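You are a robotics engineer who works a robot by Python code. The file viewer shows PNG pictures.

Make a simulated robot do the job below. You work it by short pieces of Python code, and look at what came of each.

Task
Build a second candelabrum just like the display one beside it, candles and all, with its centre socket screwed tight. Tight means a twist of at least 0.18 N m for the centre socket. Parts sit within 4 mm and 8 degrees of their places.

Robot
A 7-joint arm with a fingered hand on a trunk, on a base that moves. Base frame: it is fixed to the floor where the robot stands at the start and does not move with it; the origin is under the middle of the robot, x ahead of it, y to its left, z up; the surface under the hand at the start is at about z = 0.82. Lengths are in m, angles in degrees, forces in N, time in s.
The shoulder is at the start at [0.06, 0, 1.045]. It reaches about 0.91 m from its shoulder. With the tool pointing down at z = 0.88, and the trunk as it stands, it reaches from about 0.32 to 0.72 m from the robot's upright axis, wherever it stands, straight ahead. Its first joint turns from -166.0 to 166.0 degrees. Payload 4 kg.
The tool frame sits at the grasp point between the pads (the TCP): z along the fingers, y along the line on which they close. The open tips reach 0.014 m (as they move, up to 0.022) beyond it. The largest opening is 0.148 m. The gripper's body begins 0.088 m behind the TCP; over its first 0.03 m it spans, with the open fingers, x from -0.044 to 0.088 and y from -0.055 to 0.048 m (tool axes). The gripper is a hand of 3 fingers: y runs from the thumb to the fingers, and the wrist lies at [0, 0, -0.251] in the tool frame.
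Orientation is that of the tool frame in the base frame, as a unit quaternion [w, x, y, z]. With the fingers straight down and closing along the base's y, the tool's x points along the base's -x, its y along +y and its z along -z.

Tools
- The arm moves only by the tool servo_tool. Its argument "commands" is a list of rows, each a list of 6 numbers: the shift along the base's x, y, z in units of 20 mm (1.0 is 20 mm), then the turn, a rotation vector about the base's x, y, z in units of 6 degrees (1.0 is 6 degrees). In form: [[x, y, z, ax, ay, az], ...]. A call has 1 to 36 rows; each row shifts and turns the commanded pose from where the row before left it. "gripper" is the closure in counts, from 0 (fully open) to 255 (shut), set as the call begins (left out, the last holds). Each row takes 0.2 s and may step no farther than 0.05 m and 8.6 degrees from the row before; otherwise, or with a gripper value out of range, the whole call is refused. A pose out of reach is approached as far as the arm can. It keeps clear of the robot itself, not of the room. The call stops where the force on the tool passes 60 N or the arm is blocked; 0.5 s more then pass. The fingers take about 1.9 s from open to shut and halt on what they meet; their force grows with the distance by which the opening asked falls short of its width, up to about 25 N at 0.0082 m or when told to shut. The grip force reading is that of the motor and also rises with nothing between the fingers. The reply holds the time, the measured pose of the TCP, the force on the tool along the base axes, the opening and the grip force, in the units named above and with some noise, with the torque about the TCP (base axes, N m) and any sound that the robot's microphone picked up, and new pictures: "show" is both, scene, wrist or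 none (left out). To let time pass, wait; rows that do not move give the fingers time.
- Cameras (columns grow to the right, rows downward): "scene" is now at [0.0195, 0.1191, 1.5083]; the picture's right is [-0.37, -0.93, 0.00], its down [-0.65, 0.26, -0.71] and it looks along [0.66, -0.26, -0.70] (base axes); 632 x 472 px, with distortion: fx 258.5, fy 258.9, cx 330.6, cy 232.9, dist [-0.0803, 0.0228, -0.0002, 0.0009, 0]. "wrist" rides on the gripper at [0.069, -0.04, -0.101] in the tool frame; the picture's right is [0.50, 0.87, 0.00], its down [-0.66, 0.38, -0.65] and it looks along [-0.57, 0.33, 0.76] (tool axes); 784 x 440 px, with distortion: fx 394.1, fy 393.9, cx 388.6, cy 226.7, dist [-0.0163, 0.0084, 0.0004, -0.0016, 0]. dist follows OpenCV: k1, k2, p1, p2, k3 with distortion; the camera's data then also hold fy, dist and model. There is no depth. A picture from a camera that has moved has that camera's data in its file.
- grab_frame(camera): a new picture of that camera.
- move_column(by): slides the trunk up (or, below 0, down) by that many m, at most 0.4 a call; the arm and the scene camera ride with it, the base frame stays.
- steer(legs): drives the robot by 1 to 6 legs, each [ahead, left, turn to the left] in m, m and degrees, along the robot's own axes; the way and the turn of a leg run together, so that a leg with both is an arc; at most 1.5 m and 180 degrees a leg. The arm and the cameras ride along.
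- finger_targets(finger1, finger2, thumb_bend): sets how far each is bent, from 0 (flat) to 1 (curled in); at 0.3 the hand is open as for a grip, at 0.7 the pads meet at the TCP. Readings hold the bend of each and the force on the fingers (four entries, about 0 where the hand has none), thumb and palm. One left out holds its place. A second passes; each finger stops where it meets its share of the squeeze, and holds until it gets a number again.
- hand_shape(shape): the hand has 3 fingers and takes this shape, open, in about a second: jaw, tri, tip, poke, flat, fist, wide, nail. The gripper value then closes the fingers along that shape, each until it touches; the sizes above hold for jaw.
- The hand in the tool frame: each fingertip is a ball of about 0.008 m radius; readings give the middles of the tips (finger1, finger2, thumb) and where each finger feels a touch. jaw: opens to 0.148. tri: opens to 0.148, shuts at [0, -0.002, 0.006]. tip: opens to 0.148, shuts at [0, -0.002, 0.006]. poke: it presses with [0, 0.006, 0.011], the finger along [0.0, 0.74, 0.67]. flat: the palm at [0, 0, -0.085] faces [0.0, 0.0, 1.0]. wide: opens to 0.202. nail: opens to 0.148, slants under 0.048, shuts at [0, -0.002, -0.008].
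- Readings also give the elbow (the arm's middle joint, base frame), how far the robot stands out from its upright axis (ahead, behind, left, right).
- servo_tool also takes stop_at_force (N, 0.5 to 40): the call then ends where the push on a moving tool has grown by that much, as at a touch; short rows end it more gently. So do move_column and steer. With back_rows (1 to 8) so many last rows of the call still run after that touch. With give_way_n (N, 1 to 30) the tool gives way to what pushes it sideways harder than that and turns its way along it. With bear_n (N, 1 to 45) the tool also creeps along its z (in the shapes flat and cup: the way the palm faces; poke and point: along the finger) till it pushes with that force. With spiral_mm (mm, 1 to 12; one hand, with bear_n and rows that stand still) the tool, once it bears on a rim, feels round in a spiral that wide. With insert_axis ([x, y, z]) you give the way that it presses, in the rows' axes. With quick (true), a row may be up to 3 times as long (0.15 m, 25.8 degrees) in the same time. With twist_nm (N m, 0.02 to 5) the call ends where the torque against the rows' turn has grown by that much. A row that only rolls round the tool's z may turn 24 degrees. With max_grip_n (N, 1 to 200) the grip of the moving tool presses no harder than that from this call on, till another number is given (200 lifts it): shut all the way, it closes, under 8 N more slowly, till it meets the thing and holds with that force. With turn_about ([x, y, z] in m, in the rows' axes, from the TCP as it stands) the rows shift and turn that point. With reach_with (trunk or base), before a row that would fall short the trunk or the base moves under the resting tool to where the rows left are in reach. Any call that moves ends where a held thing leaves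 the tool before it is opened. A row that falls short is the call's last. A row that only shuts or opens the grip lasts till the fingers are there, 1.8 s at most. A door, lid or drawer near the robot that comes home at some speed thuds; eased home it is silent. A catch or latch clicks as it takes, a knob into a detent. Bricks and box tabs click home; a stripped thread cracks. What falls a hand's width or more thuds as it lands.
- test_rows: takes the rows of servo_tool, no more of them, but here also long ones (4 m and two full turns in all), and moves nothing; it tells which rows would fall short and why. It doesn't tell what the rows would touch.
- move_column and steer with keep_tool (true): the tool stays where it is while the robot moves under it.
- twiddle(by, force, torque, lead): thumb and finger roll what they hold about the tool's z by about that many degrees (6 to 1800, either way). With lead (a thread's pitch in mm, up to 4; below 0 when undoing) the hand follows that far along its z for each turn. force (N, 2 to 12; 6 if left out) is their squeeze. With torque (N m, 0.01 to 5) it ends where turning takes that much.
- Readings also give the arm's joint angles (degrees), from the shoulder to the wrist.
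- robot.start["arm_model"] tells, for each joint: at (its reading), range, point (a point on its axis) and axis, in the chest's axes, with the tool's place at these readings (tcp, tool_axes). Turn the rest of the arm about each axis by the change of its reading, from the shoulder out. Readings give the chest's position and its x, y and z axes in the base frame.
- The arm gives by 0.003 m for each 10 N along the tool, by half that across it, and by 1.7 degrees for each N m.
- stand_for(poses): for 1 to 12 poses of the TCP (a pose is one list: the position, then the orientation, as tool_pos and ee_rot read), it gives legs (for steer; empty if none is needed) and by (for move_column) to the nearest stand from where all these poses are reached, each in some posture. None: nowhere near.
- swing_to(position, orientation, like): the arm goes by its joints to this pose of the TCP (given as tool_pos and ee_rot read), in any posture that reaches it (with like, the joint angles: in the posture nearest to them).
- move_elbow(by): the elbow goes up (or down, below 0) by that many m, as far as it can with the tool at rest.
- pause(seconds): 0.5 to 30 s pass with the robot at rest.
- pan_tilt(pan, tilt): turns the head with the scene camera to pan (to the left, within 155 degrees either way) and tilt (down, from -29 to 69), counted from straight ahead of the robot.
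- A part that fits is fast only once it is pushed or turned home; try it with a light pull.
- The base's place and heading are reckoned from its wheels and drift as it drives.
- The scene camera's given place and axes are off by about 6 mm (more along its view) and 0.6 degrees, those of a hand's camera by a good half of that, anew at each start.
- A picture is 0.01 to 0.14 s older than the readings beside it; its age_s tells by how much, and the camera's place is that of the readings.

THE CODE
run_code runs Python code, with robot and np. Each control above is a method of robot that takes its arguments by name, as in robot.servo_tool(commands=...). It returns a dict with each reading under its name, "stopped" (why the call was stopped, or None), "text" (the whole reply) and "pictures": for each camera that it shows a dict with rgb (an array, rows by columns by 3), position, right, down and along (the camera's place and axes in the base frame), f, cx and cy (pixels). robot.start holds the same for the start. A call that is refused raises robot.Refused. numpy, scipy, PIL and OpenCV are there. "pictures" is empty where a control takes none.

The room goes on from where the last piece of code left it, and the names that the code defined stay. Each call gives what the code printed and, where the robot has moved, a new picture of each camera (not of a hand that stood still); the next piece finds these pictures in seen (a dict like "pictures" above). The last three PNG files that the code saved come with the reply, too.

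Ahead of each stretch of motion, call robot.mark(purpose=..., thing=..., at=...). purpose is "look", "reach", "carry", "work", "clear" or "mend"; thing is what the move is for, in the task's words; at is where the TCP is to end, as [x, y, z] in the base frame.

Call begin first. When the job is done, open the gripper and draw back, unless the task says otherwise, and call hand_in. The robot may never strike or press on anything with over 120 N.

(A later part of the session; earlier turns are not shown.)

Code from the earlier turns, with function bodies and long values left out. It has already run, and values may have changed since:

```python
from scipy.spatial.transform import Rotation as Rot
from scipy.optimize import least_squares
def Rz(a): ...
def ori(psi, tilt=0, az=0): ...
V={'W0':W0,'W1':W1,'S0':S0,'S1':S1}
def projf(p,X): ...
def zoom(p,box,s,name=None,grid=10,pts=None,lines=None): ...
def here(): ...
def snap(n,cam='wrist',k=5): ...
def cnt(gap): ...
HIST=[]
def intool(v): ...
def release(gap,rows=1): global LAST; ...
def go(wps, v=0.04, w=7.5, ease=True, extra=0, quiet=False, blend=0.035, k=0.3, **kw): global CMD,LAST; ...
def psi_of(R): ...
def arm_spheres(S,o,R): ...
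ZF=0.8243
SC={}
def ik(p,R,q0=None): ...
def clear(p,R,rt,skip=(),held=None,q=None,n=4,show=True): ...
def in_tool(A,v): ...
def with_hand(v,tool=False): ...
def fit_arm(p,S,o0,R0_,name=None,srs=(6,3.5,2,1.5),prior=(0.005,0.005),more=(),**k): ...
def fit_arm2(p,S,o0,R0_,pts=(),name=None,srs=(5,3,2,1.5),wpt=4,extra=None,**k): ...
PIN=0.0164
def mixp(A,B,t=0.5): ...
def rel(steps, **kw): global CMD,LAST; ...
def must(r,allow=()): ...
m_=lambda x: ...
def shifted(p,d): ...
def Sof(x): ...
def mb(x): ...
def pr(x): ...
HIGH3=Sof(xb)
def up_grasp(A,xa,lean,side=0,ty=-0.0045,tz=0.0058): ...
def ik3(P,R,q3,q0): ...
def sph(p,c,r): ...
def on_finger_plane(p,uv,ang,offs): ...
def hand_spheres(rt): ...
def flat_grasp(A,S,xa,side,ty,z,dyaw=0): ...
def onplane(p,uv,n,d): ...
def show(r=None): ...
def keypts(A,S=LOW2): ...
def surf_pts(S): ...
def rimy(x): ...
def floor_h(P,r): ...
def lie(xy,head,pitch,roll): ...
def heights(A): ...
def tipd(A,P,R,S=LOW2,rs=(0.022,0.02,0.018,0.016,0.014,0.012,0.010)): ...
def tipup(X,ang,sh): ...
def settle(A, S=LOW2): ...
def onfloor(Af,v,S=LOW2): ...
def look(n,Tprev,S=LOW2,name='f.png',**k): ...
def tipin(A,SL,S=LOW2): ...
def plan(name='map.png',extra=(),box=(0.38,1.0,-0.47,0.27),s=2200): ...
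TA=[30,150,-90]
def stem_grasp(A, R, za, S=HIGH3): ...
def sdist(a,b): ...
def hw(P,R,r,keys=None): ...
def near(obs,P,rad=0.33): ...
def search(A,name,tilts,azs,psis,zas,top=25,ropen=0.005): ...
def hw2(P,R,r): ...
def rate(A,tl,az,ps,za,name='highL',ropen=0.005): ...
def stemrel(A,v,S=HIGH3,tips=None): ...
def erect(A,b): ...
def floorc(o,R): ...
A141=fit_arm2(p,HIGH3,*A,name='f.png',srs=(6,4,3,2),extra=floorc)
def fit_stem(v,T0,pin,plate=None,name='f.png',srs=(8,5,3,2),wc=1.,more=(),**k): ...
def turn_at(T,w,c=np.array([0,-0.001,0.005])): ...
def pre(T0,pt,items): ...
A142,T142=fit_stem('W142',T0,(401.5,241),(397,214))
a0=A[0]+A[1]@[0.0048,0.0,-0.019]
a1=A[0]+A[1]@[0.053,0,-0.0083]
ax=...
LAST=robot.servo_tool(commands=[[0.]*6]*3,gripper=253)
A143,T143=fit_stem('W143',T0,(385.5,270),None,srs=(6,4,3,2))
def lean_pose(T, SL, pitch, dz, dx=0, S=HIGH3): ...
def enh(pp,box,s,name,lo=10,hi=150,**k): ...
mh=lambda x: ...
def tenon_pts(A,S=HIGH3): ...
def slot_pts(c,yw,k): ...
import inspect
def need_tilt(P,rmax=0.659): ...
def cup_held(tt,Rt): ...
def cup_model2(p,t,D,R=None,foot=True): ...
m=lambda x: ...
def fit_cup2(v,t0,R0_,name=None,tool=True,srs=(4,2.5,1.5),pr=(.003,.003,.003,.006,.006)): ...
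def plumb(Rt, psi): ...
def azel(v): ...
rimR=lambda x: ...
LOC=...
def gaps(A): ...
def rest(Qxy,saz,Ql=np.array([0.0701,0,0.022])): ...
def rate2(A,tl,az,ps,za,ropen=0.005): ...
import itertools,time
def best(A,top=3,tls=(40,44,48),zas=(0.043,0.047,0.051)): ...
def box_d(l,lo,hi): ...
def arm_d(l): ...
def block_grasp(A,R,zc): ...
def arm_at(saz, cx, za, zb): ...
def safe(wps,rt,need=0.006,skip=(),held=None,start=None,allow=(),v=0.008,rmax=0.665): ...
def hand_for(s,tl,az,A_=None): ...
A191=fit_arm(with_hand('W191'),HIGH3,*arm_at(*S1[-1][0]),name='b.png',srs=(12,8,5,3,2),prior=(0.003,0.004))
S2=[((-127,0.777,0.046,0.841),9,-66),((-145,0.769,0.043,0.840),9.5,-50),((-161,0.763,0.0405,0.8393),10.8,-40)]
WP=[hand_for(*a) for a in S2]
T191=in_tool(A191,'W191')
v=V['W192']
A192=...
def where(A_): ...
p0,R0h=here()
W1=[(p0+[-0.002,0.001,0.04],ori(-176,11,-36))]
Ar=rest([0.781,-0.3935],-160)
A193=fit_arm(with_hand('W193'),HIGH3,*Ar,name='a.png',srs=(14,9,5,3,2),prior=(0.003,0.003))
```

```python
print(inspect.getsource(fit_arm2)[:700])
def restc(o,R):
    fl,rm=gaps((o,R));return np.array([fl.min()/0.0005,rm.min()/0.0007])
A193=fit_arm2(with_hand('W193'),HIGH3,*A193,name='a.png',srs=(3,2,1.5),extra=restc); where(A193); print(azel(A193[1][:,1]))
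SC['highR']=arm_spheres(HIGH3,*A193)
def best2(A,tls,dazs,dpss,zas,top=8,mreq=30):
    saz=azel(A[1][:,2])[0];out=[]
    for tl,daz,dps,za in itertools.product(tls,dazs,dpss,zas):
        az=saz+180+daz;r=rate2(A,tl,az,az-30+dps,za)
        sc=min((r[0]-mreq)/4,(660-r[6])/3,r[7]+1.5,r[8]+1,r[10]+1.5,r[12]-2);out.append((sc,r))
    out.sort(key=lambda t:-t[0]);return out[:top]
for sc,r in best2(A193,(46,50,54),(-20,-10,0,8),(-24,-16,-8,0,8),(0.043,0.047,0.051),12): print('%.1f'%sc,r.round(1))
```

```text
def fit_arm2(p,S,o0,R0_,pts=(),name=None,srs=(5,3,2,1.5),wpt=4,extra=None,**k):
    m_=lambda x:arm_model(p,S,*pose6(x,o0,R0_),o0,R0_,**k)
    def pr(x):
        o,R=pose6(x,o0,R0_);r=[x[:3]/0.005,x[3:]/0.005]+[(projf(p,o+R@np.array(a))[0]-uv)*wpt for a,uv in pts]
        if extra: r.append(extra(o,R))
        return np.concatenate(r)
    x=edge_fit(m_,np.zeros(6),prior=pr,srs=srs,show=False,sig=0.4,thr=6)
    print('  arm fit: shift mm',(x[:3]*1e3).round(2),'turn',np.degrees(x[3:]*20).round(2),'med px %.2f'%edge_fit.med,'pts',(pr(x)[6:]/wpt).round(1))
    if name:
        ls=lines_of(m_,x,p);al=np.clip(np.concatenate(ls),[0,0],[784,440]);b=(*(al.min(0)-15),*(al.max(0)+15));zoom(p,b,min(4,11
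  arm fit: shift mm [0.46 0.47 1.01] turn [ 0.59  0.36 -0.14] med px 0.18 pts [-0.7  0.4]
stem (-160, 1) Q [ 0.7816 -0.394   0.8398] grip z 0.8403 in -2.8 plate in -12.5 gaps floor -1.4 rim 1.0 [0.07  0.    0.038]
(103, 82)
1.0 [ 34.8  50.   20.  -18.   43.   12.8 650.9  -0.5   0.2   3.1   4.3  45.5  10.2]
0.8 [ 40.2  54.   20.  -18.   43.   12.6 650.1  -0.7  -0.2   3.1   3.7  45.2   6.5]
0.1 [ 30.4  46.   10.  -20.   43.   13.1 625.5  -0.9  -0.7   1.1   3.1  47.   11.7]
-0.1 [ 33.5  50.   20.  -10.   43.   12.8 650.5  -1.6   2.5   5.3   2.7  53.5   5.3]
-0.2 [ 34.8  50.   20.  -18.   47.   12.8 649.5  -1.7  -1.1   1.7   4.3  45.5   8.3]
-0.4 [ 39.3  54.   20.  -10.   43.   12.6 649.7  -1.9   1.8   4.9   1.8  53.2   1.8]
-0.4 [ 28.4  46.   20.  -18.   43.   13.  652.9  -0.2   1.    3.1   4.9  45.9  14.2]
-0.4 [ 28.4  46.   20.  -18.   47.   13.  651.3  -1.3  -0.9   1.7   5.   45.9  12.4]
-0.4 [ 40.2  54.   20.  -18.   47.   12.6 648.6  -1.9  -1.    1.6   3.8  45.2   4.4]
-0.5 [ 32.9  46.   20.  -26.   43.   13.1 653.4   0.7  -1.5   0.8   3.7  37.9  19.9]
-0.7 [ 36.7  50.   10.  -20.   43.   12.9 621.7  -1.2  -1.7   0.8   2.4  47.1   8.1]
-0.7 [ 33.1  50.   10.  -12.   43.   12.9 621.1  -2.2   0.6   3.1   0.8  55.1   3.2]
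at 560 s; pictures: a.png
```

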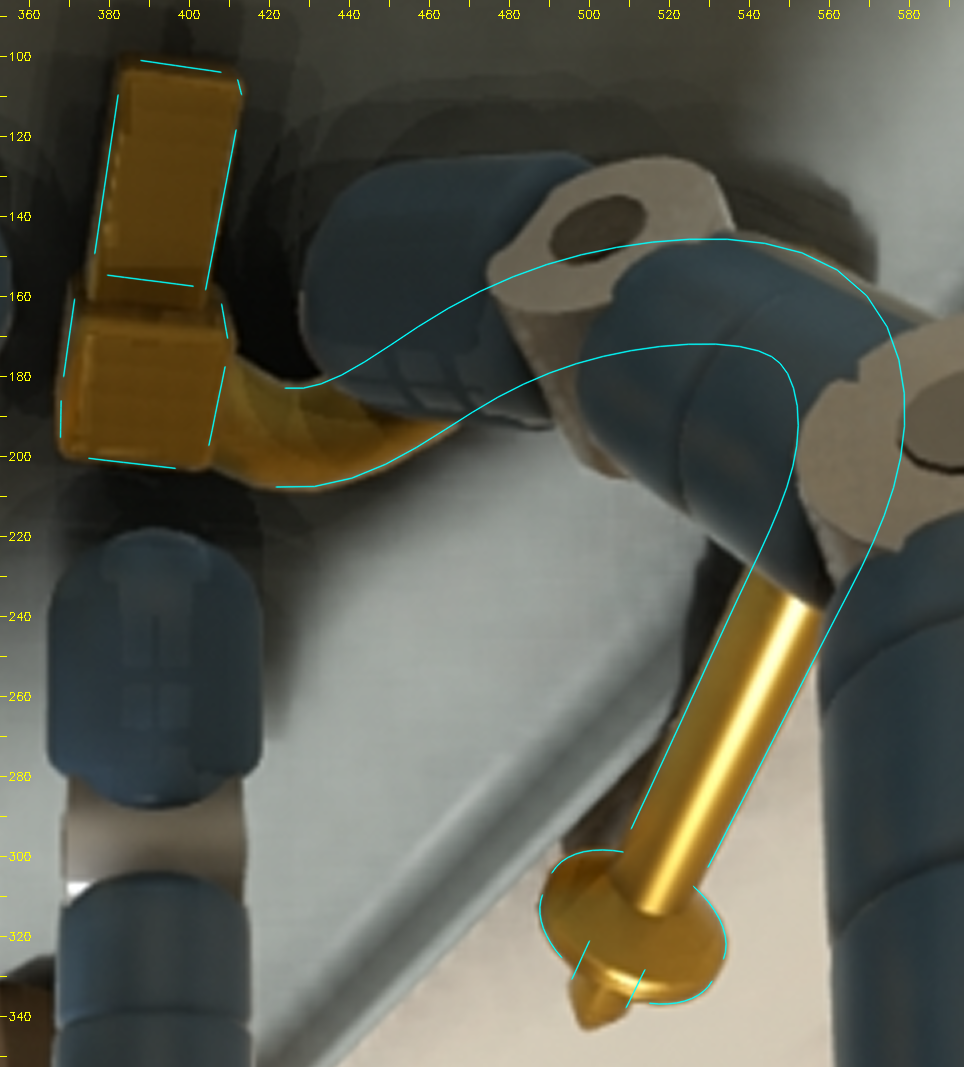

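```python
print(hand_spheres(0.018)['cam'])
for tl,az,ps,za in ((50,20,-18,0.043),(48,20,-18,0.043),(48,16,-20,0.043),(50,20,-138,0.043),(50,20,-258,0.043)):
    R=ori(ps,tl,az);P,r,m=stem_grasp(A193,R,za);print(tl,az,ps,P,'m %.0f'%m)
    tips=P+(np.array([Rz(t)@[r,0,0] for t in TA])+[0,0,0.0057])@R.T;l=(tips-A193[0])@A193[1]
    print('    ang',np.degrees(np.arctan2(l[:,1],l[:,0]-0.0701)).round(0),'za',(l[:,2]*1e3).round(0),'z',tips[:,2].round(4),'rim lat',((tips[:,1]-rimR(tips[:,0]))*1e3).round(1))
    clear(P,R,r+0.005,skip=('highR',),n=8,q=ik(P,R,[45,70,20,50,-20,30,{-18:-110,-20:-110,-138:10,-258:130}[ps]])[0])
P141=V['W141']['tcp'];clear(P141,V['W141']['R'],0.018,skip=tuple(SC),n=8);
```

```text
[[ 0.075  -0.0435 -0.11    0.021 ]
 [ 0.075  -0.0435 -0.115   0.012 ]
 [ 0.0715 -0.0415 -0.1165  0.012 ]
 [ 0.0681 -0.0394 -0.1181  0.012 ]
 [ 0.0646 -0.0374 -0.1196  0.012 ]
 [ 0.0612 -0.0353 -0.1212  0.012 ]
 [ 0.0577 -0.0333 -0.1227  0.012 ]
 [ 0.0542 -0.0313 -0.1242  0.012 ]
 [ 0.0508 -0.0292 -0.1258  0.012 ]
 [ 0.0473 -0.0272 -0.1273  0.012 ]
 [ 0.0438 -0.0252 -0.1288  0.012 ]
 [ 0.0404 -0.0231 -0.1304  0.012 ]
 [ 0.0369 -0.0211 -0.1319  0.012 ]
 [ 0.0335 -0.019  -0.1335  0.012 ]
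 [ 0.03   -0.017  -0.135   0.012 ]]
50 20 -18 [ 0.758  -0.4031  0.8453] m 35
    ang [-177.   70.  -32.] za [46. 35. 48.] z [0.838  0.8514 0.8356] rim lat [  8.1  -0.2 -13. ]
   reach 0.651 q [  50   85    7   35   53   53 -153] f1tip/rim 1.3 f1/rim 2.7 f1tip/floor 3.1 thtip/floor 3.6 f1/floor 3.7 th/floor 4.8 thtip/rim 5.9 cam/floor 8.8
48 20 -18 [ 0.7581 -0.4031  0.8457] m 32
    ang [-178.   70.  -30.] za [46. 35. 48.] z [0.8383 0.8514 0.8359] rim lat [  8.1  -0.1 -13.2]
   reach 0.652 q [  49   85    7   35   50   53 -150] f1tip/rim 1.4 f1/rim 2.9 f1tip/floor 3.4 thtip/floor 4.0 f1/floor 4.2 th/floor 5.4 thtip/rim 6.2 th/rim 10.2
48 16 -20 [ 0.7581 -0.403   0.8456] m 33
    ang [-176.   68.  -29.] za [46. 35. 49.] z [0.8378 0.8513 0.8361] rim lat [  8.2  -0.4 -13.5]
   reach 0.640 q [  49   81    7   43   53   47 -154] f1tip/rim 1.3 f1tip/floor 2.8 f1/rim 3.3 f1/floor 3.5 thtip/floor 4.2 th/floor 5.7 thtip/rim 6.5 th/rim 10.3
50 20 -138 [ 0.758  -0.4031  0.8453] m 35
    ang [  70.  -32. -177.] za [35. 48. 46.] z [0.8514 0.8356 0.838 ] rim lat [ -0.2 -13.    8.1]
   reach 0.651 q [ 50  85   7  35  53  53 -33] thtip/rim 1.3 th/rim 1.9 thtip/floor 3.1 f2/floor 3.2 f2tip/floor 3.6 th/floor 4.9 f2tip/rim 5.9 th/rack 9.2
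50 20 -258 [ 0.758  -0.4031  0.8453] m 35
    ang [ -32. -177.   70.] za [48. 46. 35.] z [0.8356 0.838  0.8514] rim lat [-13.    8.1  -0.2]
   reach 0.651 q [50 85  7 35 53 53 87] f2tip/rim 1.3 f2/rim 2.7 f2tip/floor 3.1 f1/floor 3.2 f1tip/floor 3.6 f2/floor 3.7 f1tip/rim 5.9 f2/rack 9.2
   reach 0.528  thtip/floor -1.3 th/floor 0.3 f1tip/floor 9.2 f1/floor 11.0 f2tip/floor 20.0 cam/floor 25.1 f2/floor 26.1 palm/floor 53.5
at 560 s; pictures: none, as the robot has not moved
```

```python
Rg=ori(-136,50,20);Pg,rg,m=stem_grasp(A193,Rg,0.0435);print(Pg,rg,m)
p0,R0h=here()
Hg=(Pg+[0,0,0.03],Rg)
WP=[(p0+[-0.002,0.001,0.035],ori(-178,11.5,-36)),(np.array([0.764,-0.36,0.895]),ori(-158,28,5)),Hg]
safe.blend=0.02
try: safe(WP,0.021,need=0.0035,rmax=0.662); safe([(Pg,Rg)],0.0185,need=0.0,start=Hg,v=0.003)
finally: safe.blend=0.035
robot.mark(purpose='reach',thing='near high arm',at=[float(x) for x in Pg])
must(go(WP[:1],v=0.02))
snap('W194')
must(go(WP[1:],v=0.025,w=6,blend=0.02,gripper=cnt(0.0215)))
snap('W195'); A195=fit_arm2(with_hand('W195'),HIGH3,*A193,name='a.png',srs=(6,4,2,1.5),extra=restc); where(A195)
```

```text
[ 0.7575 -0.4032  0.8454] 0.012829909489362978 34.236846470397296
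   safe: n 23 reach 0.657 f2tip/highR 7.7@0 f1tip/highR 8.0@0 thtip/highR 8.3@0 thtip/floor 9.4@0 f2tip/floor 10.5@0 f1/highR 11.3@0 q6 60 q7 -36..65
   safe: n 10 reach 0.651 thtip/rim 1.1@9 th/rim 1.5@9 f2tip/highR 1.8@7 f1tip/highR 2.2@9 thtip/floor 2.5@9 thtip/highR 3.0@7 q6 54 q7 -36..-34
t 561.4 stop None F [-0.3, -0.6, 0.3] T [0.03, -0.02, 0.02] gap 0.0296 grip 0.0 ff [0.1, 0.0, 0.0, 0.1] q [32, 75, 18, 34, -22, 60, 68] ch 1.1484
   at [ 0.77   -0.3234  0.8793] err mm [ 0.2 -0.9  0.1] deg [-0.12  0.05 -0.04]
t 564.0 stop None F [-0.3, -0.1, -0.7] T [0.01, 0.01, 0.02] gap 0.0214 grip 0.1 ff [0.0, 0.1, 0.1, 0.0] q [64, 90, 62, 39, -17, 47, -10] ch 1.1469
   at [ 0.7587 -0.4035  0.875 ] err mm [ 1.2 -0.3 -0.4] deg [-0.13  0.19  0.12]
  arm fit: shift mm [0.59 0.05 0.8 ] turn [ 1.74  2.55 -0.9 ] med px 0.18 pts [-0.2 -0. ]
stem (-161, 3) Q [ 0.7815 -0.3942  0.8383] grip z 0.8395 in -2.7 plate in -12.1 gaps floor -0.4 rim -0.1 [0.07  0.    0.036]
at 564 s; pictures: scene, wrist, a.png
```

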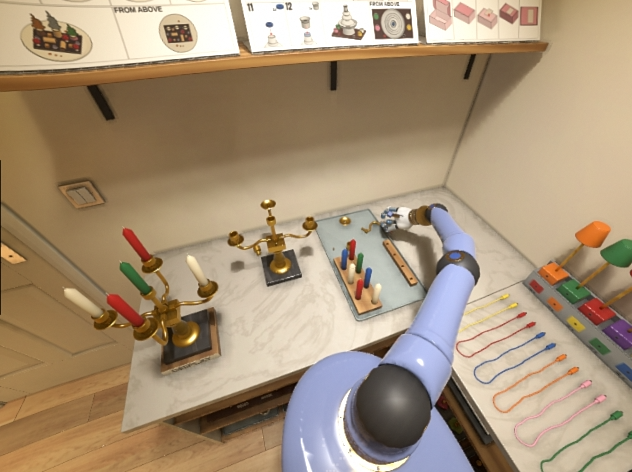

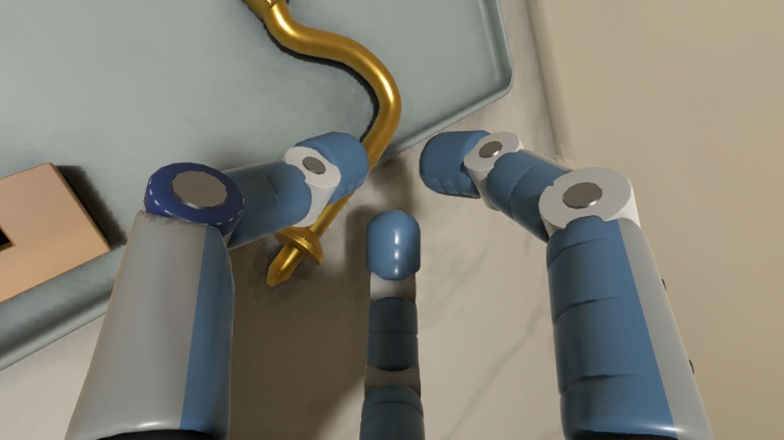

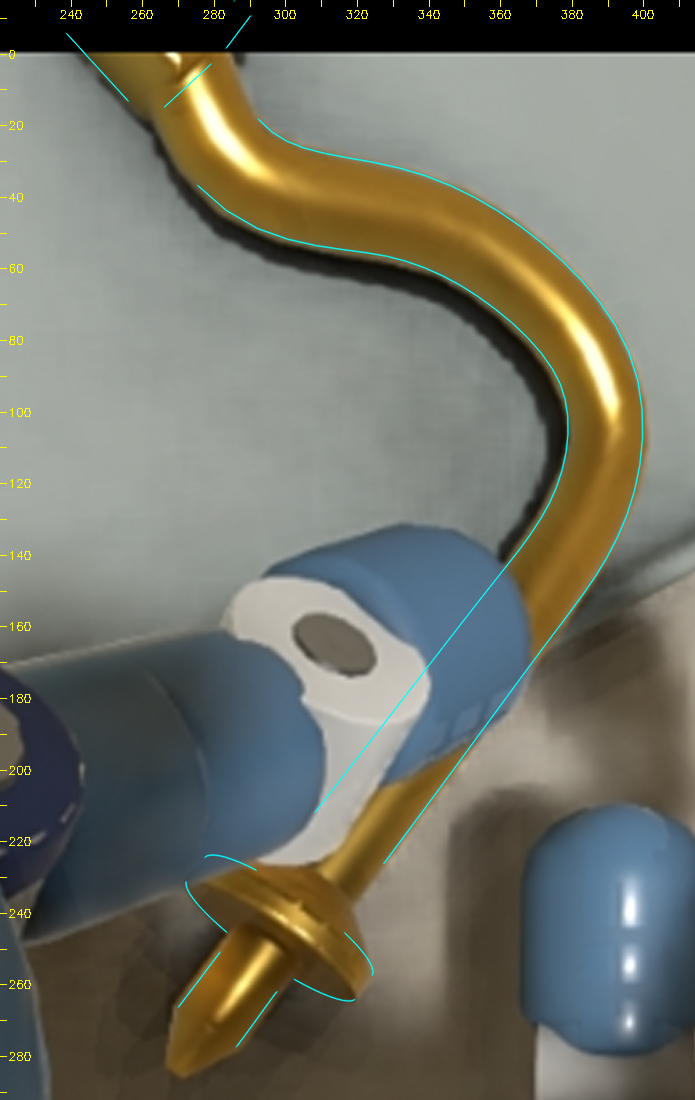

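```python
print(LAST['elbow'])
A195=fit_arm2(with_hand('W195'),HIGH3,*A195,srs=(2,1.5),extra=restc); SC['highR']=arm_spheres(HIGH3,*A195)
for sc,r in best2(A195,(48,50,52),(-4,0,4),(-128,-124,-120),(0.041,0.043,0.045),5): print('%.1f'%sc,r.round(1))
Rg=ori(-136,50.5,19);Pg,rg,m=stem_grasp(A195,Rg,0.043);print(Pg,rg,m,rate2(A195,50.5,19,-136,0.043).round(1))
must(go([(Pg+[0,0,0.009],Rg)],v=0.01))
snap('W196'); A196=fit_arm2(with_hand('W196'),HIGH3,*A195,name='a.png',srs=(4,2,1.5),extra=restc); where(A196); stemrel(A196,'W196')
```

```text
[0.3223, -0.2887, 1.1263]
  arm fit: shift mm [-0.  0.  0.] turn [0. 0. 0.] med px 0.18 pts [-0.2 -0. ]
1.4 [  37.    48.    15.  -143.    41.    12.9  638.3   -0.1    2.7    5.3    3.2  -75.3   14. ]
1.3 [  39.7   50.    15.  -143.    41.    12.8  636.9   -0.2    2.8    5.4    2.9  -75.3   12.3]
1.2 [  42.1   52.    15.  -143.    41.    12.6  635.9   -0.3    2.7    5.7    2.6  -75.3   10.6]
1.2 [  37.4   50.    19.  -139.    41.    12.7  648.7   -0.3    4.7    7.3    3.1  -72.8   10.8]
1.1 [  34.6   48.    19.  -139.    41.    12.8  649.7   -0.2    4.6    7.1    3.4  -72.6   12.7]
[ 0.7577 -0.4029  0.8443] 0.012705918297770616 37.44710242907652 [  37.4   50.5   19.  -136.    43.    12.7  647.6   -1.4    3.2    6.1    2.6  -69.8    7. ]
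t 565.3 stop None F [-0.6, 0.8, 0.8] T [0.03, 0.0, 0.01] gap 0.0214 grip 0.1 ff [0.0, 0.0, 0.0, 0.0] q [65, 93, 62, 40, -16, 44, -12] ch 1.1469
   at [ 0.7571 -0.4033  0.8538] err mm [-0.6 -0.4  0.6] deg [ 0.04 -0.   -0.07]
  arm fit: shift mm [-0.25 -0.3   0.65] turn [ 0.39 -0.3   0.02] med px 0.25 pts [ 0.1 -0. ]
stem (-161, 2) Q [ 0.7812 -0.3946  0.8384] grip z 0.8395 in -3.1 plate in -12.5 gaps floor 0.3 rim -0.1 [0.07  0.    0.036]
    f1 z_arm 31.8 gap 13.5 ang 82
    f2 z_arm 49.7 gap 3.7 ang 3
    th z_arm 48.0 gap 5.3 ang 161
    stem vs tool axis 37.1 deg tenon az -70
at 565 s; pictures: scene, wrist, a.png
```

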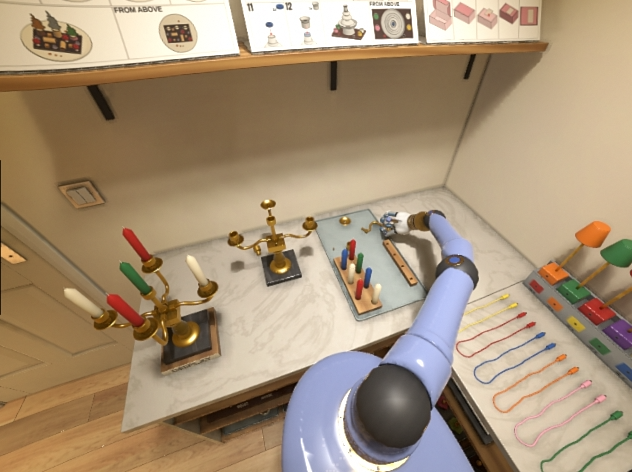

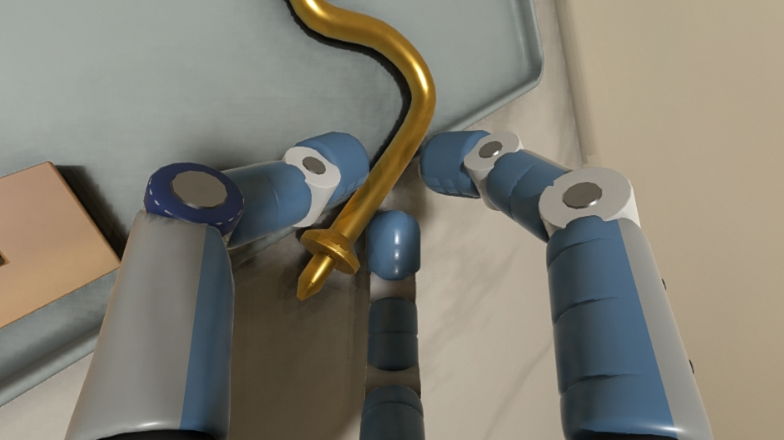

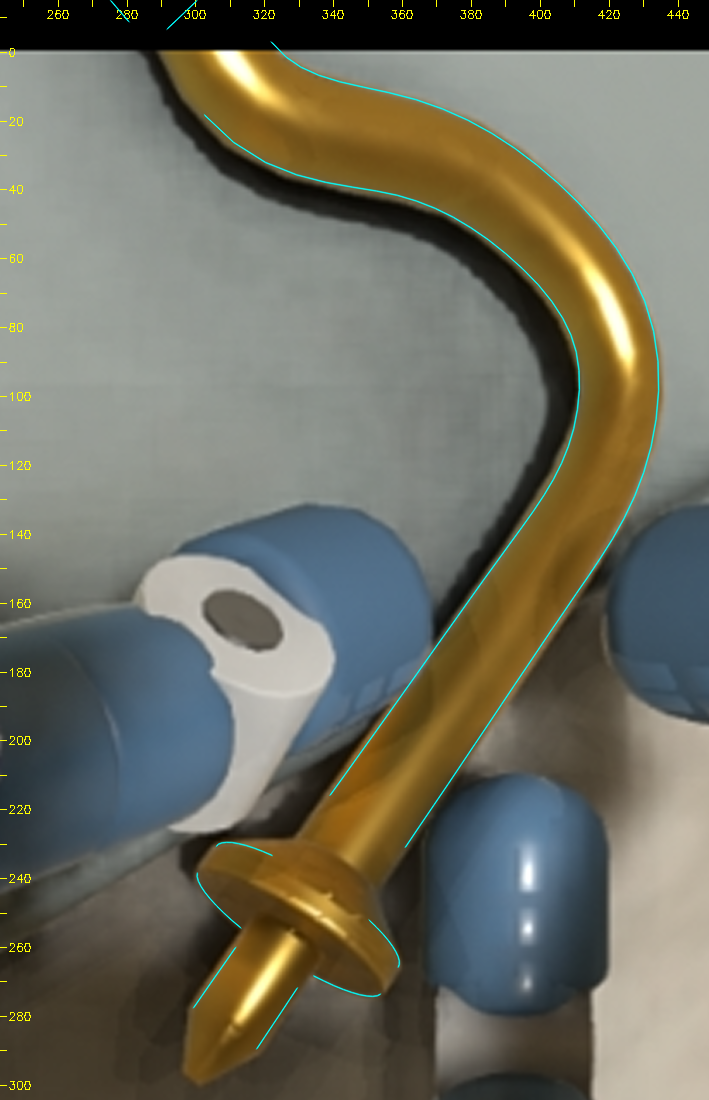

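```python
SC['highR']=arm_spheres(HIGH3,*A196)
for tl in (44,47,50):
  for az in (11,19):
    for ps in (-140,-148,-156,-164,-172): print(rate2(A196,tl,az,ps+az-19,0.042).round(1))
for i,h in enumerate(HIST):
    r=h['r']
    if 448<r['time_s']<470:
        z=h['R'][:,2]
        print(i,r['time_s'],np.round(h['p'],4),'tilt %.0f'%np.degrees(np.arccos(-z[2])),'psi',psi_of(h['R']),'F',r['force'],'gap',r['finger_gap'],r['grip_force'],r['finger forces'][:2],r['finger forces'][4],(r['stopped'] or '')[:40])
pt=intool('W196')
for ph in (-70,-80,-90,-100,-110):
    u=np.array([np.cos(np.radians(ph)),np.sin(np.radians(ph)),0]);print(ph,projf(pt,np.array([u*0.07+[0,0,0.005+0.045+0.02],u*0.07+[0,0,0.05],u*0.091+[0,0,0.07]])).round())
```

```text
[  35.3   44.    11.  -148.    42.    13.2  631.4   -0.4    0.4    2.5    3.6  -78.9   18.6]
[  43.7   44.    11.  -156.    42.    13.2  631.8    0.3   -2.2    0.1    1.8  -86.9   24.3]
[  37.4   44.    11.  -164.    42.    13.2  632.     0.9   -4.4   -1.8   -0.6  -94.9   30.3]
[  30.3   44.    11.  -172.    42.    13.1  631.9   -0.    -6.5   -3.5   -2.5 -102.9   36.5]
[  25.9   44.    11.  -180.    42.    13.1  631.6   -2.    -7.6   -4.7   -4.  -110.9   42.1]
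[  27.9   44.    19.  -140.    42.    13.1  652.    -0.4    4.     6.1    4.3  -73.2   16.6]
[  33.    44.    19.  -148.    42.    13.1  652.6    0.4    1.6    3.5    2.8  -81.2   22.4]
[  40.4   44.    19.  -156.    42.    13.2  653.     1.    -1.1    1.2    0.5  -89.2   27.8]
[  41.7   44.    19.  -164.    42.    13.2  653.1    1.    -3.2   -0.9   -1.5  -97.2   33.6]
[  34.    44.    19.  -172.    42.    13.1  653.    -0.6   -5.6   -2.7   -3.2 -105.2   39.6]
[  39.3   47.    11.  -148.    42.    13.   628.1   -0.5    0.5    2.6    3.2  -78.8   15.8]
[  46.5   47.    11.  -156.    42.    13.   628.4    0.2   -2.1    0.6    0.9  -86.8   21.5]
[  40.    47.    11.  -164.    42.    13.   628.6    1.    -3.7   -1.3   -1.3  -94.8   27.6]
[  34.2   47.    11.  -172.    42.    13.   628.5   -0.4   -5.8   -2.6   -3.4 -102.8   33.9]
[  30.8   47.    11.  -180.    42.    12.9  628.2   -2.3   -6.9   -3.7   -5.3 -110.8   40. ]
[  32.8   47.    19.  -140.    42.    12.9  649.9   -0.6    4.1    6.2    3.9  -73.4   13.6]
[  37.    47.    19.  -148.    42.    12.9  650.4    0.2    1.6    3.8    1.8  -81.4   19.6]
[  43.2   47.    19.  -156.    42.    13.   650.8    1.    -0.8    1.9   -0.3  -89.4   25.1]
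[  44.2   47.    19.  -164.    42.    13.   650.9    0.5   -2.7   -0.3   -2.5  -97.4   31. ]
[  37.8   47.    19.  -172.    42.    13.   650.9   -1.    -4.8   -1.6   -4.6 -105.4   37.2]
[  43.    50.    11.  -148.    42.    12.8  625.4   -0.6    0.5    2.9    2.6  -78.7   13.1]
[  48.4   50.    11.  -156.    42.    12.8  625.7    0.2   -1.7    1.2    0.2  -86.7   18.8]
[  42.4   50.    11.  -164.    42.    12.8  625.8    0.8   -3.4   -0.6   -2.4  -94.7   25. ]
[  37.8   50.    11.  -172.    42.    12.8  625.8   -0.8   -4.9   -1.5   -5.  -102.7   31.2]
[  35.1   50.    11.  -180.    42.    12.8  625.5   -2.6   -5.9   -2.6   -6.8 -110.7   37.3]
[  37.2   50.    19.  -140.    42.    12.8  648.5   -0.8    4.2    6.4    3.1  -73.5   10.7]
[  40.7   50.    19.  -148.    42.    12.8  648.9    0.1    1.7    4.3    0.9  -81.5   16.7]
[  45.8   50.    19.  -156.    42.    12.8  649.2    0.9   -0.3    2.5   -1.6  -89.5   22.5]
[  46.5   50.    19.  -164.    42.    12.8  649.3    0.1   -2.3    0.5   -4.2  -97.5   28.5]
[  41.3   50.    19.  -172.    42.    12.8  649.3   -1.5   -3.8   -0.6   -6.2 -105.5   34.7]
109 450.6 [ 0.8182 -0.1302  0.8457] tilt 44 psi -54.9 F [0.1, 0.1, 1.5] gap 0.0215 0.0 [0.1, 0.0] 2.4 
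110 453.3 [ 0.8288 -0.1335  0.8669] tilt 41 psi -53.9 F [-0.3, -0.2, -1.3] gap 0.0113 10.0 [7.1, 5.3] 8.6 
111 455.6 [ 0.853  -0.1342  0.8871] tilt 28 psi -55.2 F [0.3, 0.1, -0.6] gap 0.0109 11.8 [8.3, 6.3] 10.6 
112 460.1 [0.8049 0.0544 1.0706] tilt 7 psi -133.0 F [-0.2, -0.2, -0.7] gap 0.0112 25.5 [21.9, 21.0] 22.5 
113 461.4 [0.806  0.0558 1.0588] tilt 7 psi -133.1 F [-1.0, 0.0, -1.6] gap 0.0112 25.4 [21.8, 21.0] 22.5 
114 462.7 [0.8052 0.0552 1.057 ] tilt 6 psi -133.1 F [-0.7, 0.2, -0.8] gap 0.0113 24.8 [22.4, 21.4] 22.1 stopped in row 4: the force on the tool 
115 465.0 [0.8074 0.0551 1.0513] tilt 6 psi -133.0 F [1.0, -0.1, -0.4] gap 0.0112 25.2 [23.4, 21.6] 20.0 
116 467.9 [0.8126 0.0548 1.0318] tilt 6 psi -133.0 F [0.3, -0.4, 0.5] gap 0.0112 25.0 [23.2, 22.2] 20.2 stopped in row 12: the force on the tool
117 469.2 [0.8125 0.0545 1.0316] tilt 6 psi -133.0 F [1.8, 0.3, 0.8] gap 0.0112 24.7 [23.5, 21.9] 19.5 stopped in row 3: the force on the tool 
-70 [[275. -24.]
 [262. -14.]
 [228. -77.]]
-80 [[257.   1.]
 [242.  14.]
 [206. -39.]]
-90 [[245.  29.]
 [230.  44.]
 [193.  -0.]]
-100 [[239.  57.]
 [224.  73.]
 [188.  39.]]
-110 [[238.  84.]
 [224. 102.]
 [190.  75.]]
at 565 s; pictures: none, as the robot has not moved
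```

```python
Rg=ori(-154,45.5,19);Pg,rg,m=stem_grasp(A196,Rg,0.0415);print(Pg,rg,m,rate2(A196,45.5,19,-154,0.0415).round(1))
p0,R0h=here()
for Pm in (mixp((p0,R0h),(Pg,Rg),0.5),):
    WP=[(Pm[0]+[0,-0.0005,-0.001],Pm[1]),(Pg+[0,0,0.0008],Rg)]
    for t,(a,b) in enumerate([((p0,R0h),WP[0]),(WP[0],WP[1])]):
        for s_ in (0,0.33,0.66,1):
            P_,R_=mixp(a,b,s_);h=hand_spheres(0.0187);o=[]
            for nm in ('f1','f2','th'):
                f=hw(P_,R_,0.0187,(nm,nm+'tip'));f[:,3]-=0.001;o.append(sdist(f,SC['highR'])*1e3)
            print(t,s_,np.round(o,1))
safe.blend=0.002
try: safe(WP,0.0187,need=-0.0012,v=0.002)
finally: safe.blend=0.035
r=go(WP,v=0.003,w=3,ease=False,blend=0.002,stop_at_force=2); show()
snap('W197'); A197=fit_arm2(with_hand('W197'),HIGH3,*A196,name='a.png',srs=(4,2,1.5),extra=restc); where(A197); stemrel(A197,'W197')
```

```text
[ 0.7594 -0.4037  0.8439] 0.013059366277985254 39.99295050919065 [  40.    45.5   19.  -154.    41.5   13.1  651.9    1.    -0.2    2.2    0.6  -87.3   25.3]
0 0 [13.   3.1  4.7]
0 0.33 [10.9  2.7  4.5]
0 0.66 [8.8 2.8 4.3]
0 1 [6.8 3.2 4.1]
1 0 [6.8 3.2 4.1]
1 0.33 [5.8 3.1 4.4]
1 0.66 [4.8 2.6 4.6]
1 1 [3.9 2.  4.7]
   safe: n 7 reach 0.652 f2/floor -0.1@6 f2tip/floor 0.4@6 f2/highR 1.0@6 f2tip/highR 1.7@0 f1tip/highR 2.9@6 thtip/highR 3.3@2 q6 53 q7 -33..-13
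t 567.3 stop None F [0.4, -0.2, 0.1] T [0.03, 0.02, 0.0] gap 0.0214 grip 0.1 ff [0.0, 0.0, 0.0, 0.2] q [60, 91, 55, 34, -14, 47, 7] ch 1.1469
   at [ 0.7595 -0.4034  0.8452] err mm [0.1 0.3 0.4] deg [ 0.32 -0.    0.05]
t 567.3 None z 0.845 F [0.4, -0.2, 0.1] gap 0.0214 grip 0.1 [0.0, 0.0, 0.0, 0.0, 0.0, 0.2] 
    tips [[16.4, 8.6, 6.6], [-15.7, 9.1, 6.2], [-0.3, -18.5, 6.3]] 
    touch []
  arm fit: shift mm [ 0.54  0.47 -0.04] turn [ 0.03 -0.4   0.36] med px 0.32 pts [ 0.1 -0.1]
stem (-160, 2) Q [ 0.7821 -0.3941  0.8384] grip z 0.8393 in -2.7 plate in -12.3 gaps floor 0.2 rim -0.2 [0.07  0.    0.037]
    f1 z_arm 30.1 gap 4.7 ang 55
    f2 z_arm 51.9 gap 3.4 ang -43
    th z_arm 43.5 gap 5.6 ang 175
    stem vs tool axis 42.4 deg tenon az -88
at 567 s; pictures: scene, wrist, a.png
```

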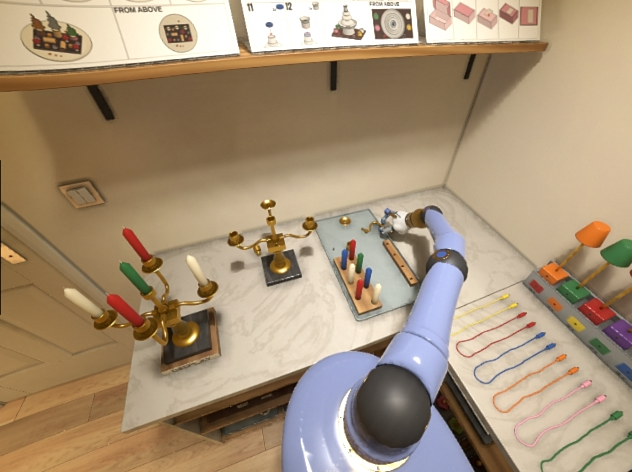

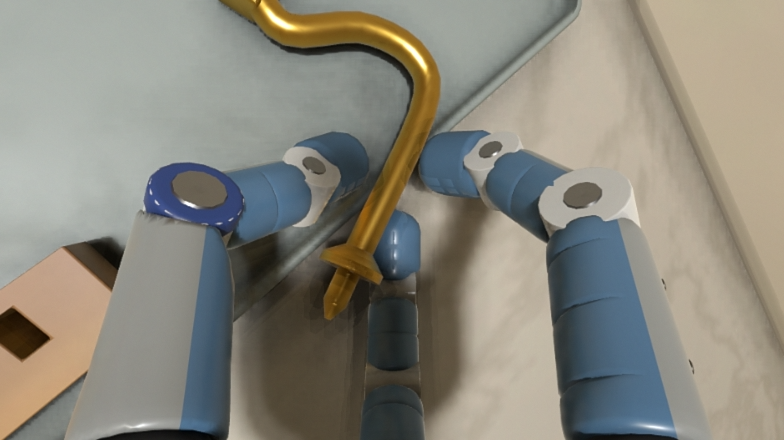

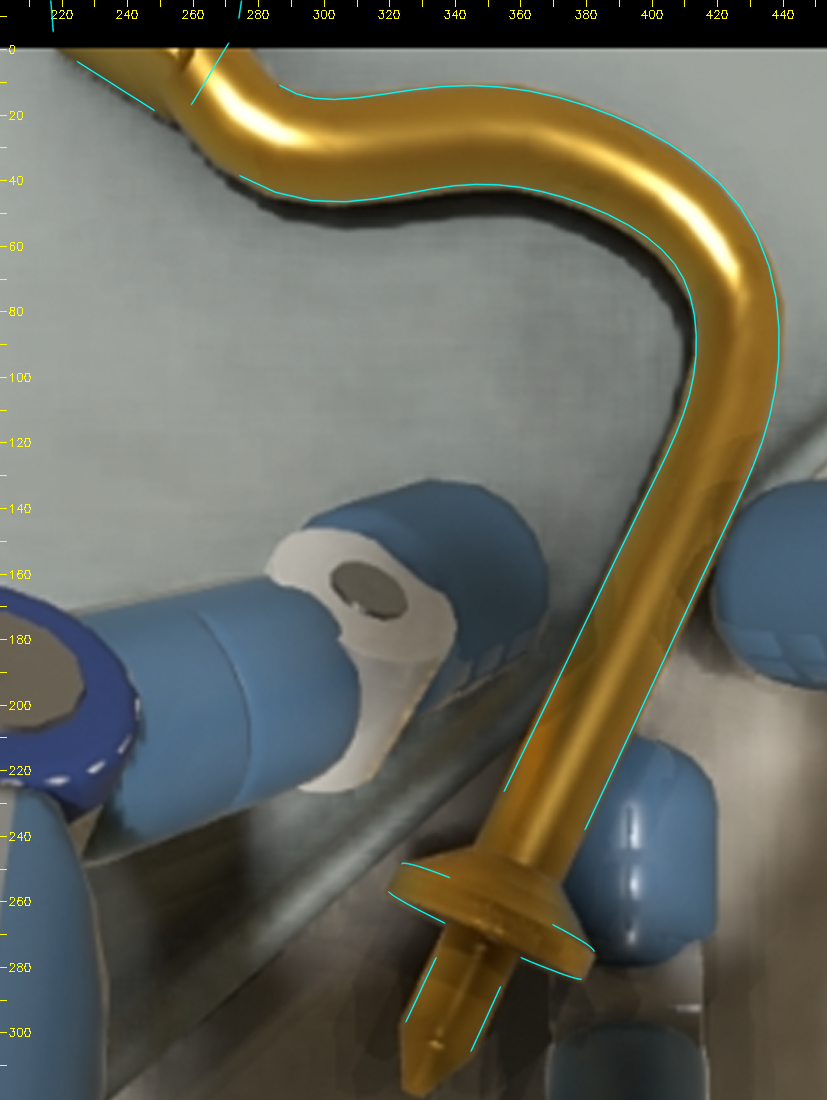

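```python
r=rel([([0,0,0],3)],gripper=244,max_grip_n=200); show()
snap('W198'); zoom(V['W198'],(180,0,520,340),3,'a.png')
```

```text
t 568.8 stop None F [-0.9, 1.1, 2.3] T [0.06, -0.1, 0.0] gap 0.0117 grip 16.8 ff [13.8, 12.7, 15.2, 0.0] q [60, 91, 56, 34, -14, 47, 7] ch 1.1469
   >> mean force: [0.33, 0.41, 0.95]
   >> touch: [[0.0076, 0.0011, 0.0117], [-0.0054, 0.0018, 0.0027], [0.0, -0.0059, 0.0047]]
   at [ 0.7595 -0.4029  0.8456] moved mm [-0.1  0.4  0.4] asked [0. 0. 0.]
t 568.8 None z 0.8455 F [-0.9, 1.1, 2.3] gap 0.0117 grip 16.8 [13.8, 12.7, 0.1, 0.1, 15.2, 0.0] 
    tips [[8.5, 5.6, 4.0], [-9.0, 7.1, 4.8], [0.0, -11.5, 5.6]] 
    touch [[7.6, 1.1, 11.7], [-5.4, 1.8, 2.7], [0.0, -5.9, 4.7]]
at 569 s; pictures: scene, wrist, a.png
```

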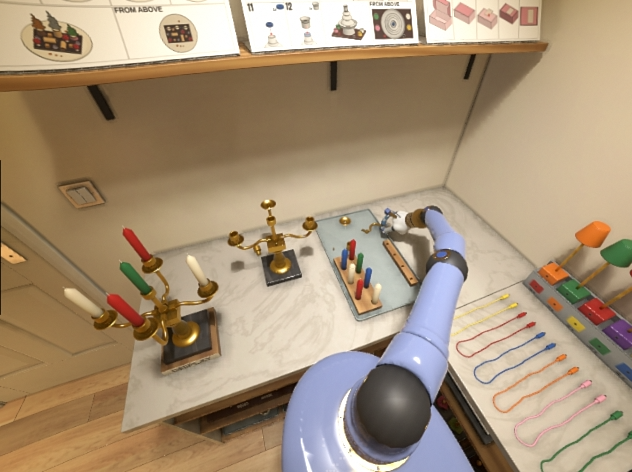

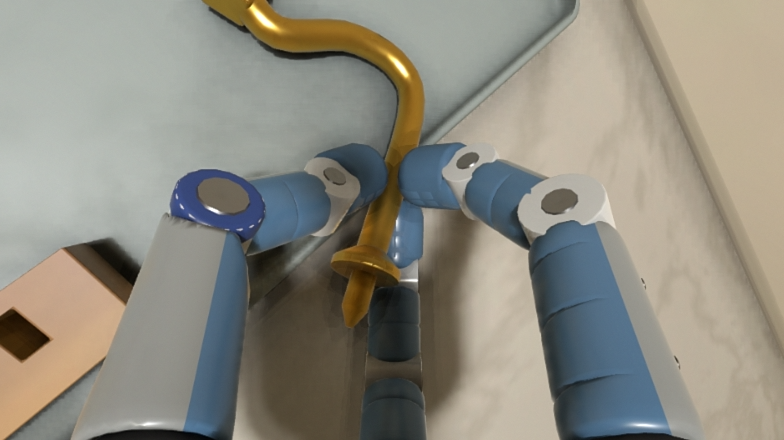

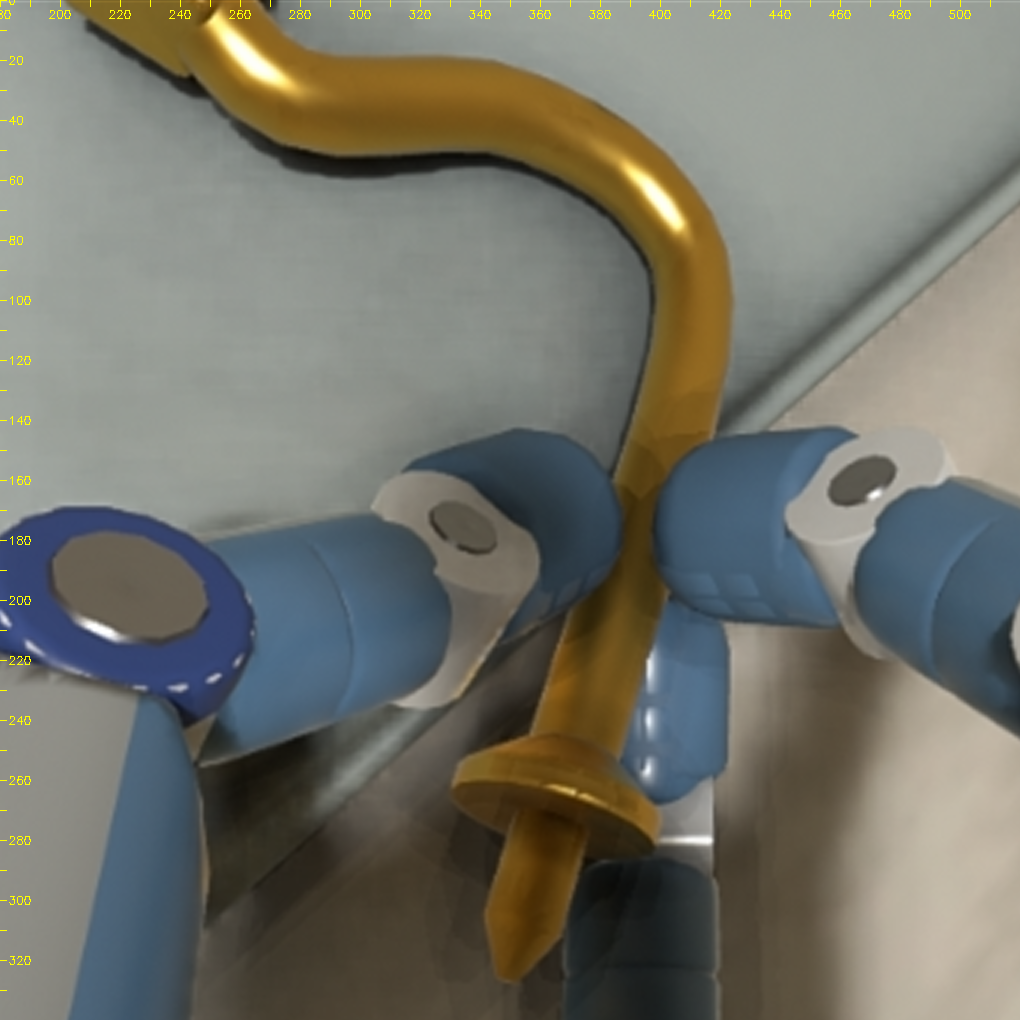

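```python
T197=in_tool(A197,'W197');pt=intool('W198')
T0=pre(T197,pt,[((HIGH3['L'],0,HIGH3['H']+PIN),(350,325)),((HIGH3['L'],0,HIGH3['H']),(365.5,273)),((0.017,0,0.0115),(270,27))])
A198,T198=fit_stem('W198',T0,(350,325),(365.5,273),name='a.png'); where(A198); print(azel(A198[1][:,0]))
print(a0,a1,ax)
for n,A_ in (('141',A141),('142',A142),('143',A143)): print(n,azel(A_[1][:,2]),azel(A_[1][:,0]),A_[0]); stemrel(A_,'W'+n)
```

```text
pre [13.1 -9.2  4.3 -0.6] [ 1.1 -0.6 -1.6  0.6  0.1  0.1]
  arm fit: shift mm [-2.57  2.59  6.68] turn [-5.36 -4.47 -1.5 ] med px 0.27 pts [-0.4  0.6 -0.8  0.5  0.2 -0.1]
    f1 z_arm 39.4 gap -1.2 ang 55
    f2 z_arm 47.0 gap 0.0 ang -37
    th z_arm 42.1 gap -1.4 ang -171
    stem vs tool axis 28.3 deg tenon az -84
   belly -0.4 tenon 2.4 elev 16 z_arm in tool [-0.475 -0.003 -0.88 ]
stem (-158, 16) Q [ 0.7806 -0.393   0.8365] grip z 0.8434 in -2.4 plate in -12.6 gaps floor -0.4 rim 0.7 [0.07 0.   0.03]
(-68, -2)
[ 0.8727 -0.209   0.8254] [ 0.8738 -0.16    0.8293] [0.0235 0.9966 0.0795]
141 (161, 12) (71, 0) [ 0.8414 -0.213   0.8311]
    f1 z_arm 55.0 gap 6.6 ang 10
    f2 z_arm 35.5 gap 4.4 ang -88
    th z_arm 49.8 gap 2.4 ang 152
    stem vs tool axis 38.5 deg tenon az -123
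142 (168, 32) (78, 0) [ 0.8559 -0.2104  0.8364]
    f1 z_arm 50.3 gap -1.8 ang 14
    f2 z_arm 45.7 gap -0.3 ang -99
    th z_arm 48.8 gap -1.1 ang 150
    stem vs tool axis 18.1 deg tenon az -126
143 (166, 55) (76, 0) [ 0.8639 -0.2086  0.8427]
    f1 z_arm 48.7 gap -2.5 ang 32
    f2 z_arm 48.2 gap -1.5 ang -100
    th z_arm 49.6 gap -2.0 ang 149
    stem vs tool axis 7.1 deg tenon az -127
at 569 s; pictures: a.png
```

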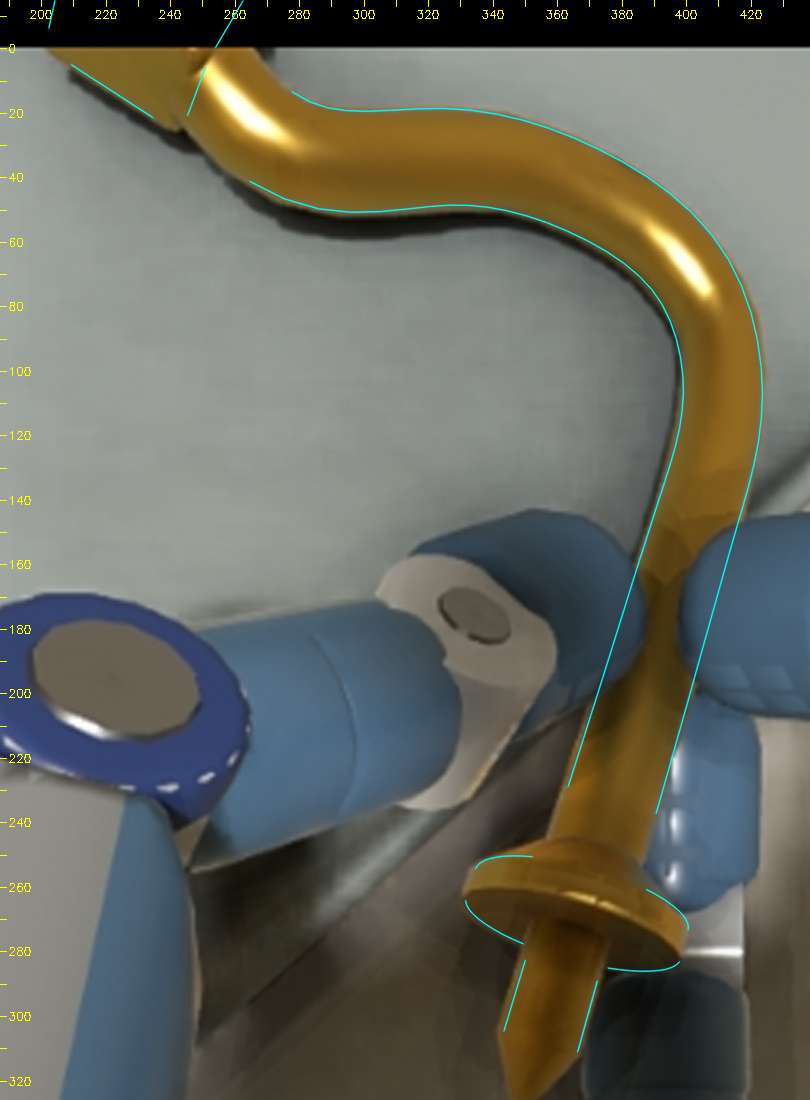

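```python
def arm_up(el,saz,bxy):
    # belly and tenon/block on the tray floor, stem at this elevation and azimuth, belly point (0.052,0,-0.0075) over bxy
    a=np.radians(saz);e=np.radians(el);zz=np.array([np.cos(a)*np.cos(e),np.sin(a)*np.cos(e),np.sin(e)]);xx=np.array([-np.sin(a),np.cos(a),0]);R0_=np.c_[xx,np.cross(zz,xx),zz]
    def mk(x):
        R=Rot.from_rotvec(zz*x[1]*0.03).as_matrix()@R0_;return np.r_[bxy,0.83+x[0]*1e-3]-R@[0.052,0,-0.0075],R
    def f(x):
        A_=mk(x);z=(A_[0]+LOC[:,:3]@A_[1].T)[:,2]-LOC[:,3]-ZF;return [z[LOC[:,0]>0.03].min()*1e3,z[LOC[:,0]<0.008].min()*1e3]
    return mk(least_squares(f,[0,0]).x)
bxy=(A198[0]+A198[1]@[0.052,0,-0.0075])[:2]
def phi(A_,R): t=R.T@-A_[1][:,0];return np.degrees(np.arctan2(t[1],t[0]))
def hand_on(A_,R,za=0.043): return A_[0]+A_[1]@[0.0701,0,za]-R@[0,0,0.005],R
E1=[(16,-158,45.5,19,-154),(23,-158,45,16,-159),(29,-159,44,12,-172),(33,-160,43,9,-186)]
WP=[]
for el,saz,tl,az,ps in E1:
    A_=arm_up(el,saz,bxy);R=ori(ps,tl,az);P,R=hand_on(A_,R);WP.append((P,R))
    print(el,P,'phi %.0f'%phi(A_,R),'stem/tool %.0f'%np.degrees(np.arccos(-R[:,2]@A_[1][:,2])),azel(A_[1][:,0]),end='');clear(P,R,0.013,skip=('highR',),n=4)
print(here()[0])
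```

```text
16 [ 0.7583 -0.4016  0.8461] phi -84 stem/tool 29 (-68, -2)   reach 0.649  f2tip/rim -1.0 thtip/rim 2.8 f2/rim 3.3 f2/floor 4.4
23 [ 0.76   -0.4007  0.8517] phi -86 stem/tool 23 (-69, -3)   reach 0.641  f2tip/rim 0.5 f2/rim 3.8 thtip/rim 7.8 f2/floor 9.8
29 [ 0.7613 -0.3991  0.8563] phi -96 stem/tool 18 (-71, -4)   reach 0.631  f2tip/rim 1.7 f2/rim 3.1 f2/floor 13.5 thtip/rim 13.8
33 [ 0.7622 -0.3977  0.8592] phi -108 stem/tool 16 (-73, -5)   reach 0.624  f2/rim 2.7 f2tip/rim 3.0 f2/floor 15.8 f2tip/floor 16.8
[ 0.7595 -0.4029  0.8456]
at 569 s; pictures: none, as the robot has not moved
```

```python
E1=[(24,-158,45,17,-157),(32,-159,44,13,-170),(37,-160,42,9,-186)]
WP=[hand_on(arm_up(el,saz,bxy),ori(ps,tl,az)) for el,saz,tl,az,ps in E1]
safe.blend=0.002
try: safe(WP,0.013,need=-0.0005,skip=('highR',),v=0.002)
finally: safe.blend=0.035
robot.mark(purpose='carry',thing='near high arm',at=[0.633,0.076,1.025])
r=go(WP,v=0.004,w=4.5,blend=0.002,gripper=238); show()
snap('W199'); zoom(V['W199'],(180,0,520,340),3,'a.png')
```

```text
safe: n 14 reach 0.650 f2tip/rim 0.2@1 thtip/rim 2.3@0 f2/rim 4.2@2 f2/floor 4.8@0 th/rim 5.2@0 f2tip/floor 5.4@0 q6 50 q7 -10..13
t 571.1 stop None F [0.5, -0.3, 0.3] T [-0.04, -0.01, 0.01] gap 0.0109 grip 4.5 ff [3.2, 2.7, 3.7, 0.0] q [61, 81, 45, 52, -12, 32, 45] ch 1.1497
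   >> touch: [[0.0046, 0.0024, 0.0063], [-0.0035, 0.0016, 0.004], [0.0007, -0.0051, 0.0044]]
   at [ 0.7636 -0.3953  0.8627] err mm [-0.3  1.8  0.6] deg [-0.09  0.01 -0.11]
t 571.1 None z 0.8626 F [0.5, -0.3, 0.3] gap 0.0109 grip 4.5 [3.2, 2.7, 0.0, 0.0, 3.7, 0.0] 
    tips [[10.8, 5.2, 4.9], [-10.1, 4.5, 5.5], [0.0, -11.5, 5.6]] 
    touch [[4.6, 2.4, 6.3], [-3.5, 1.6, 4.0], [0.7, -5.1, 4.4]]
at 571 s; pictures: scene, wrist, a.png
```

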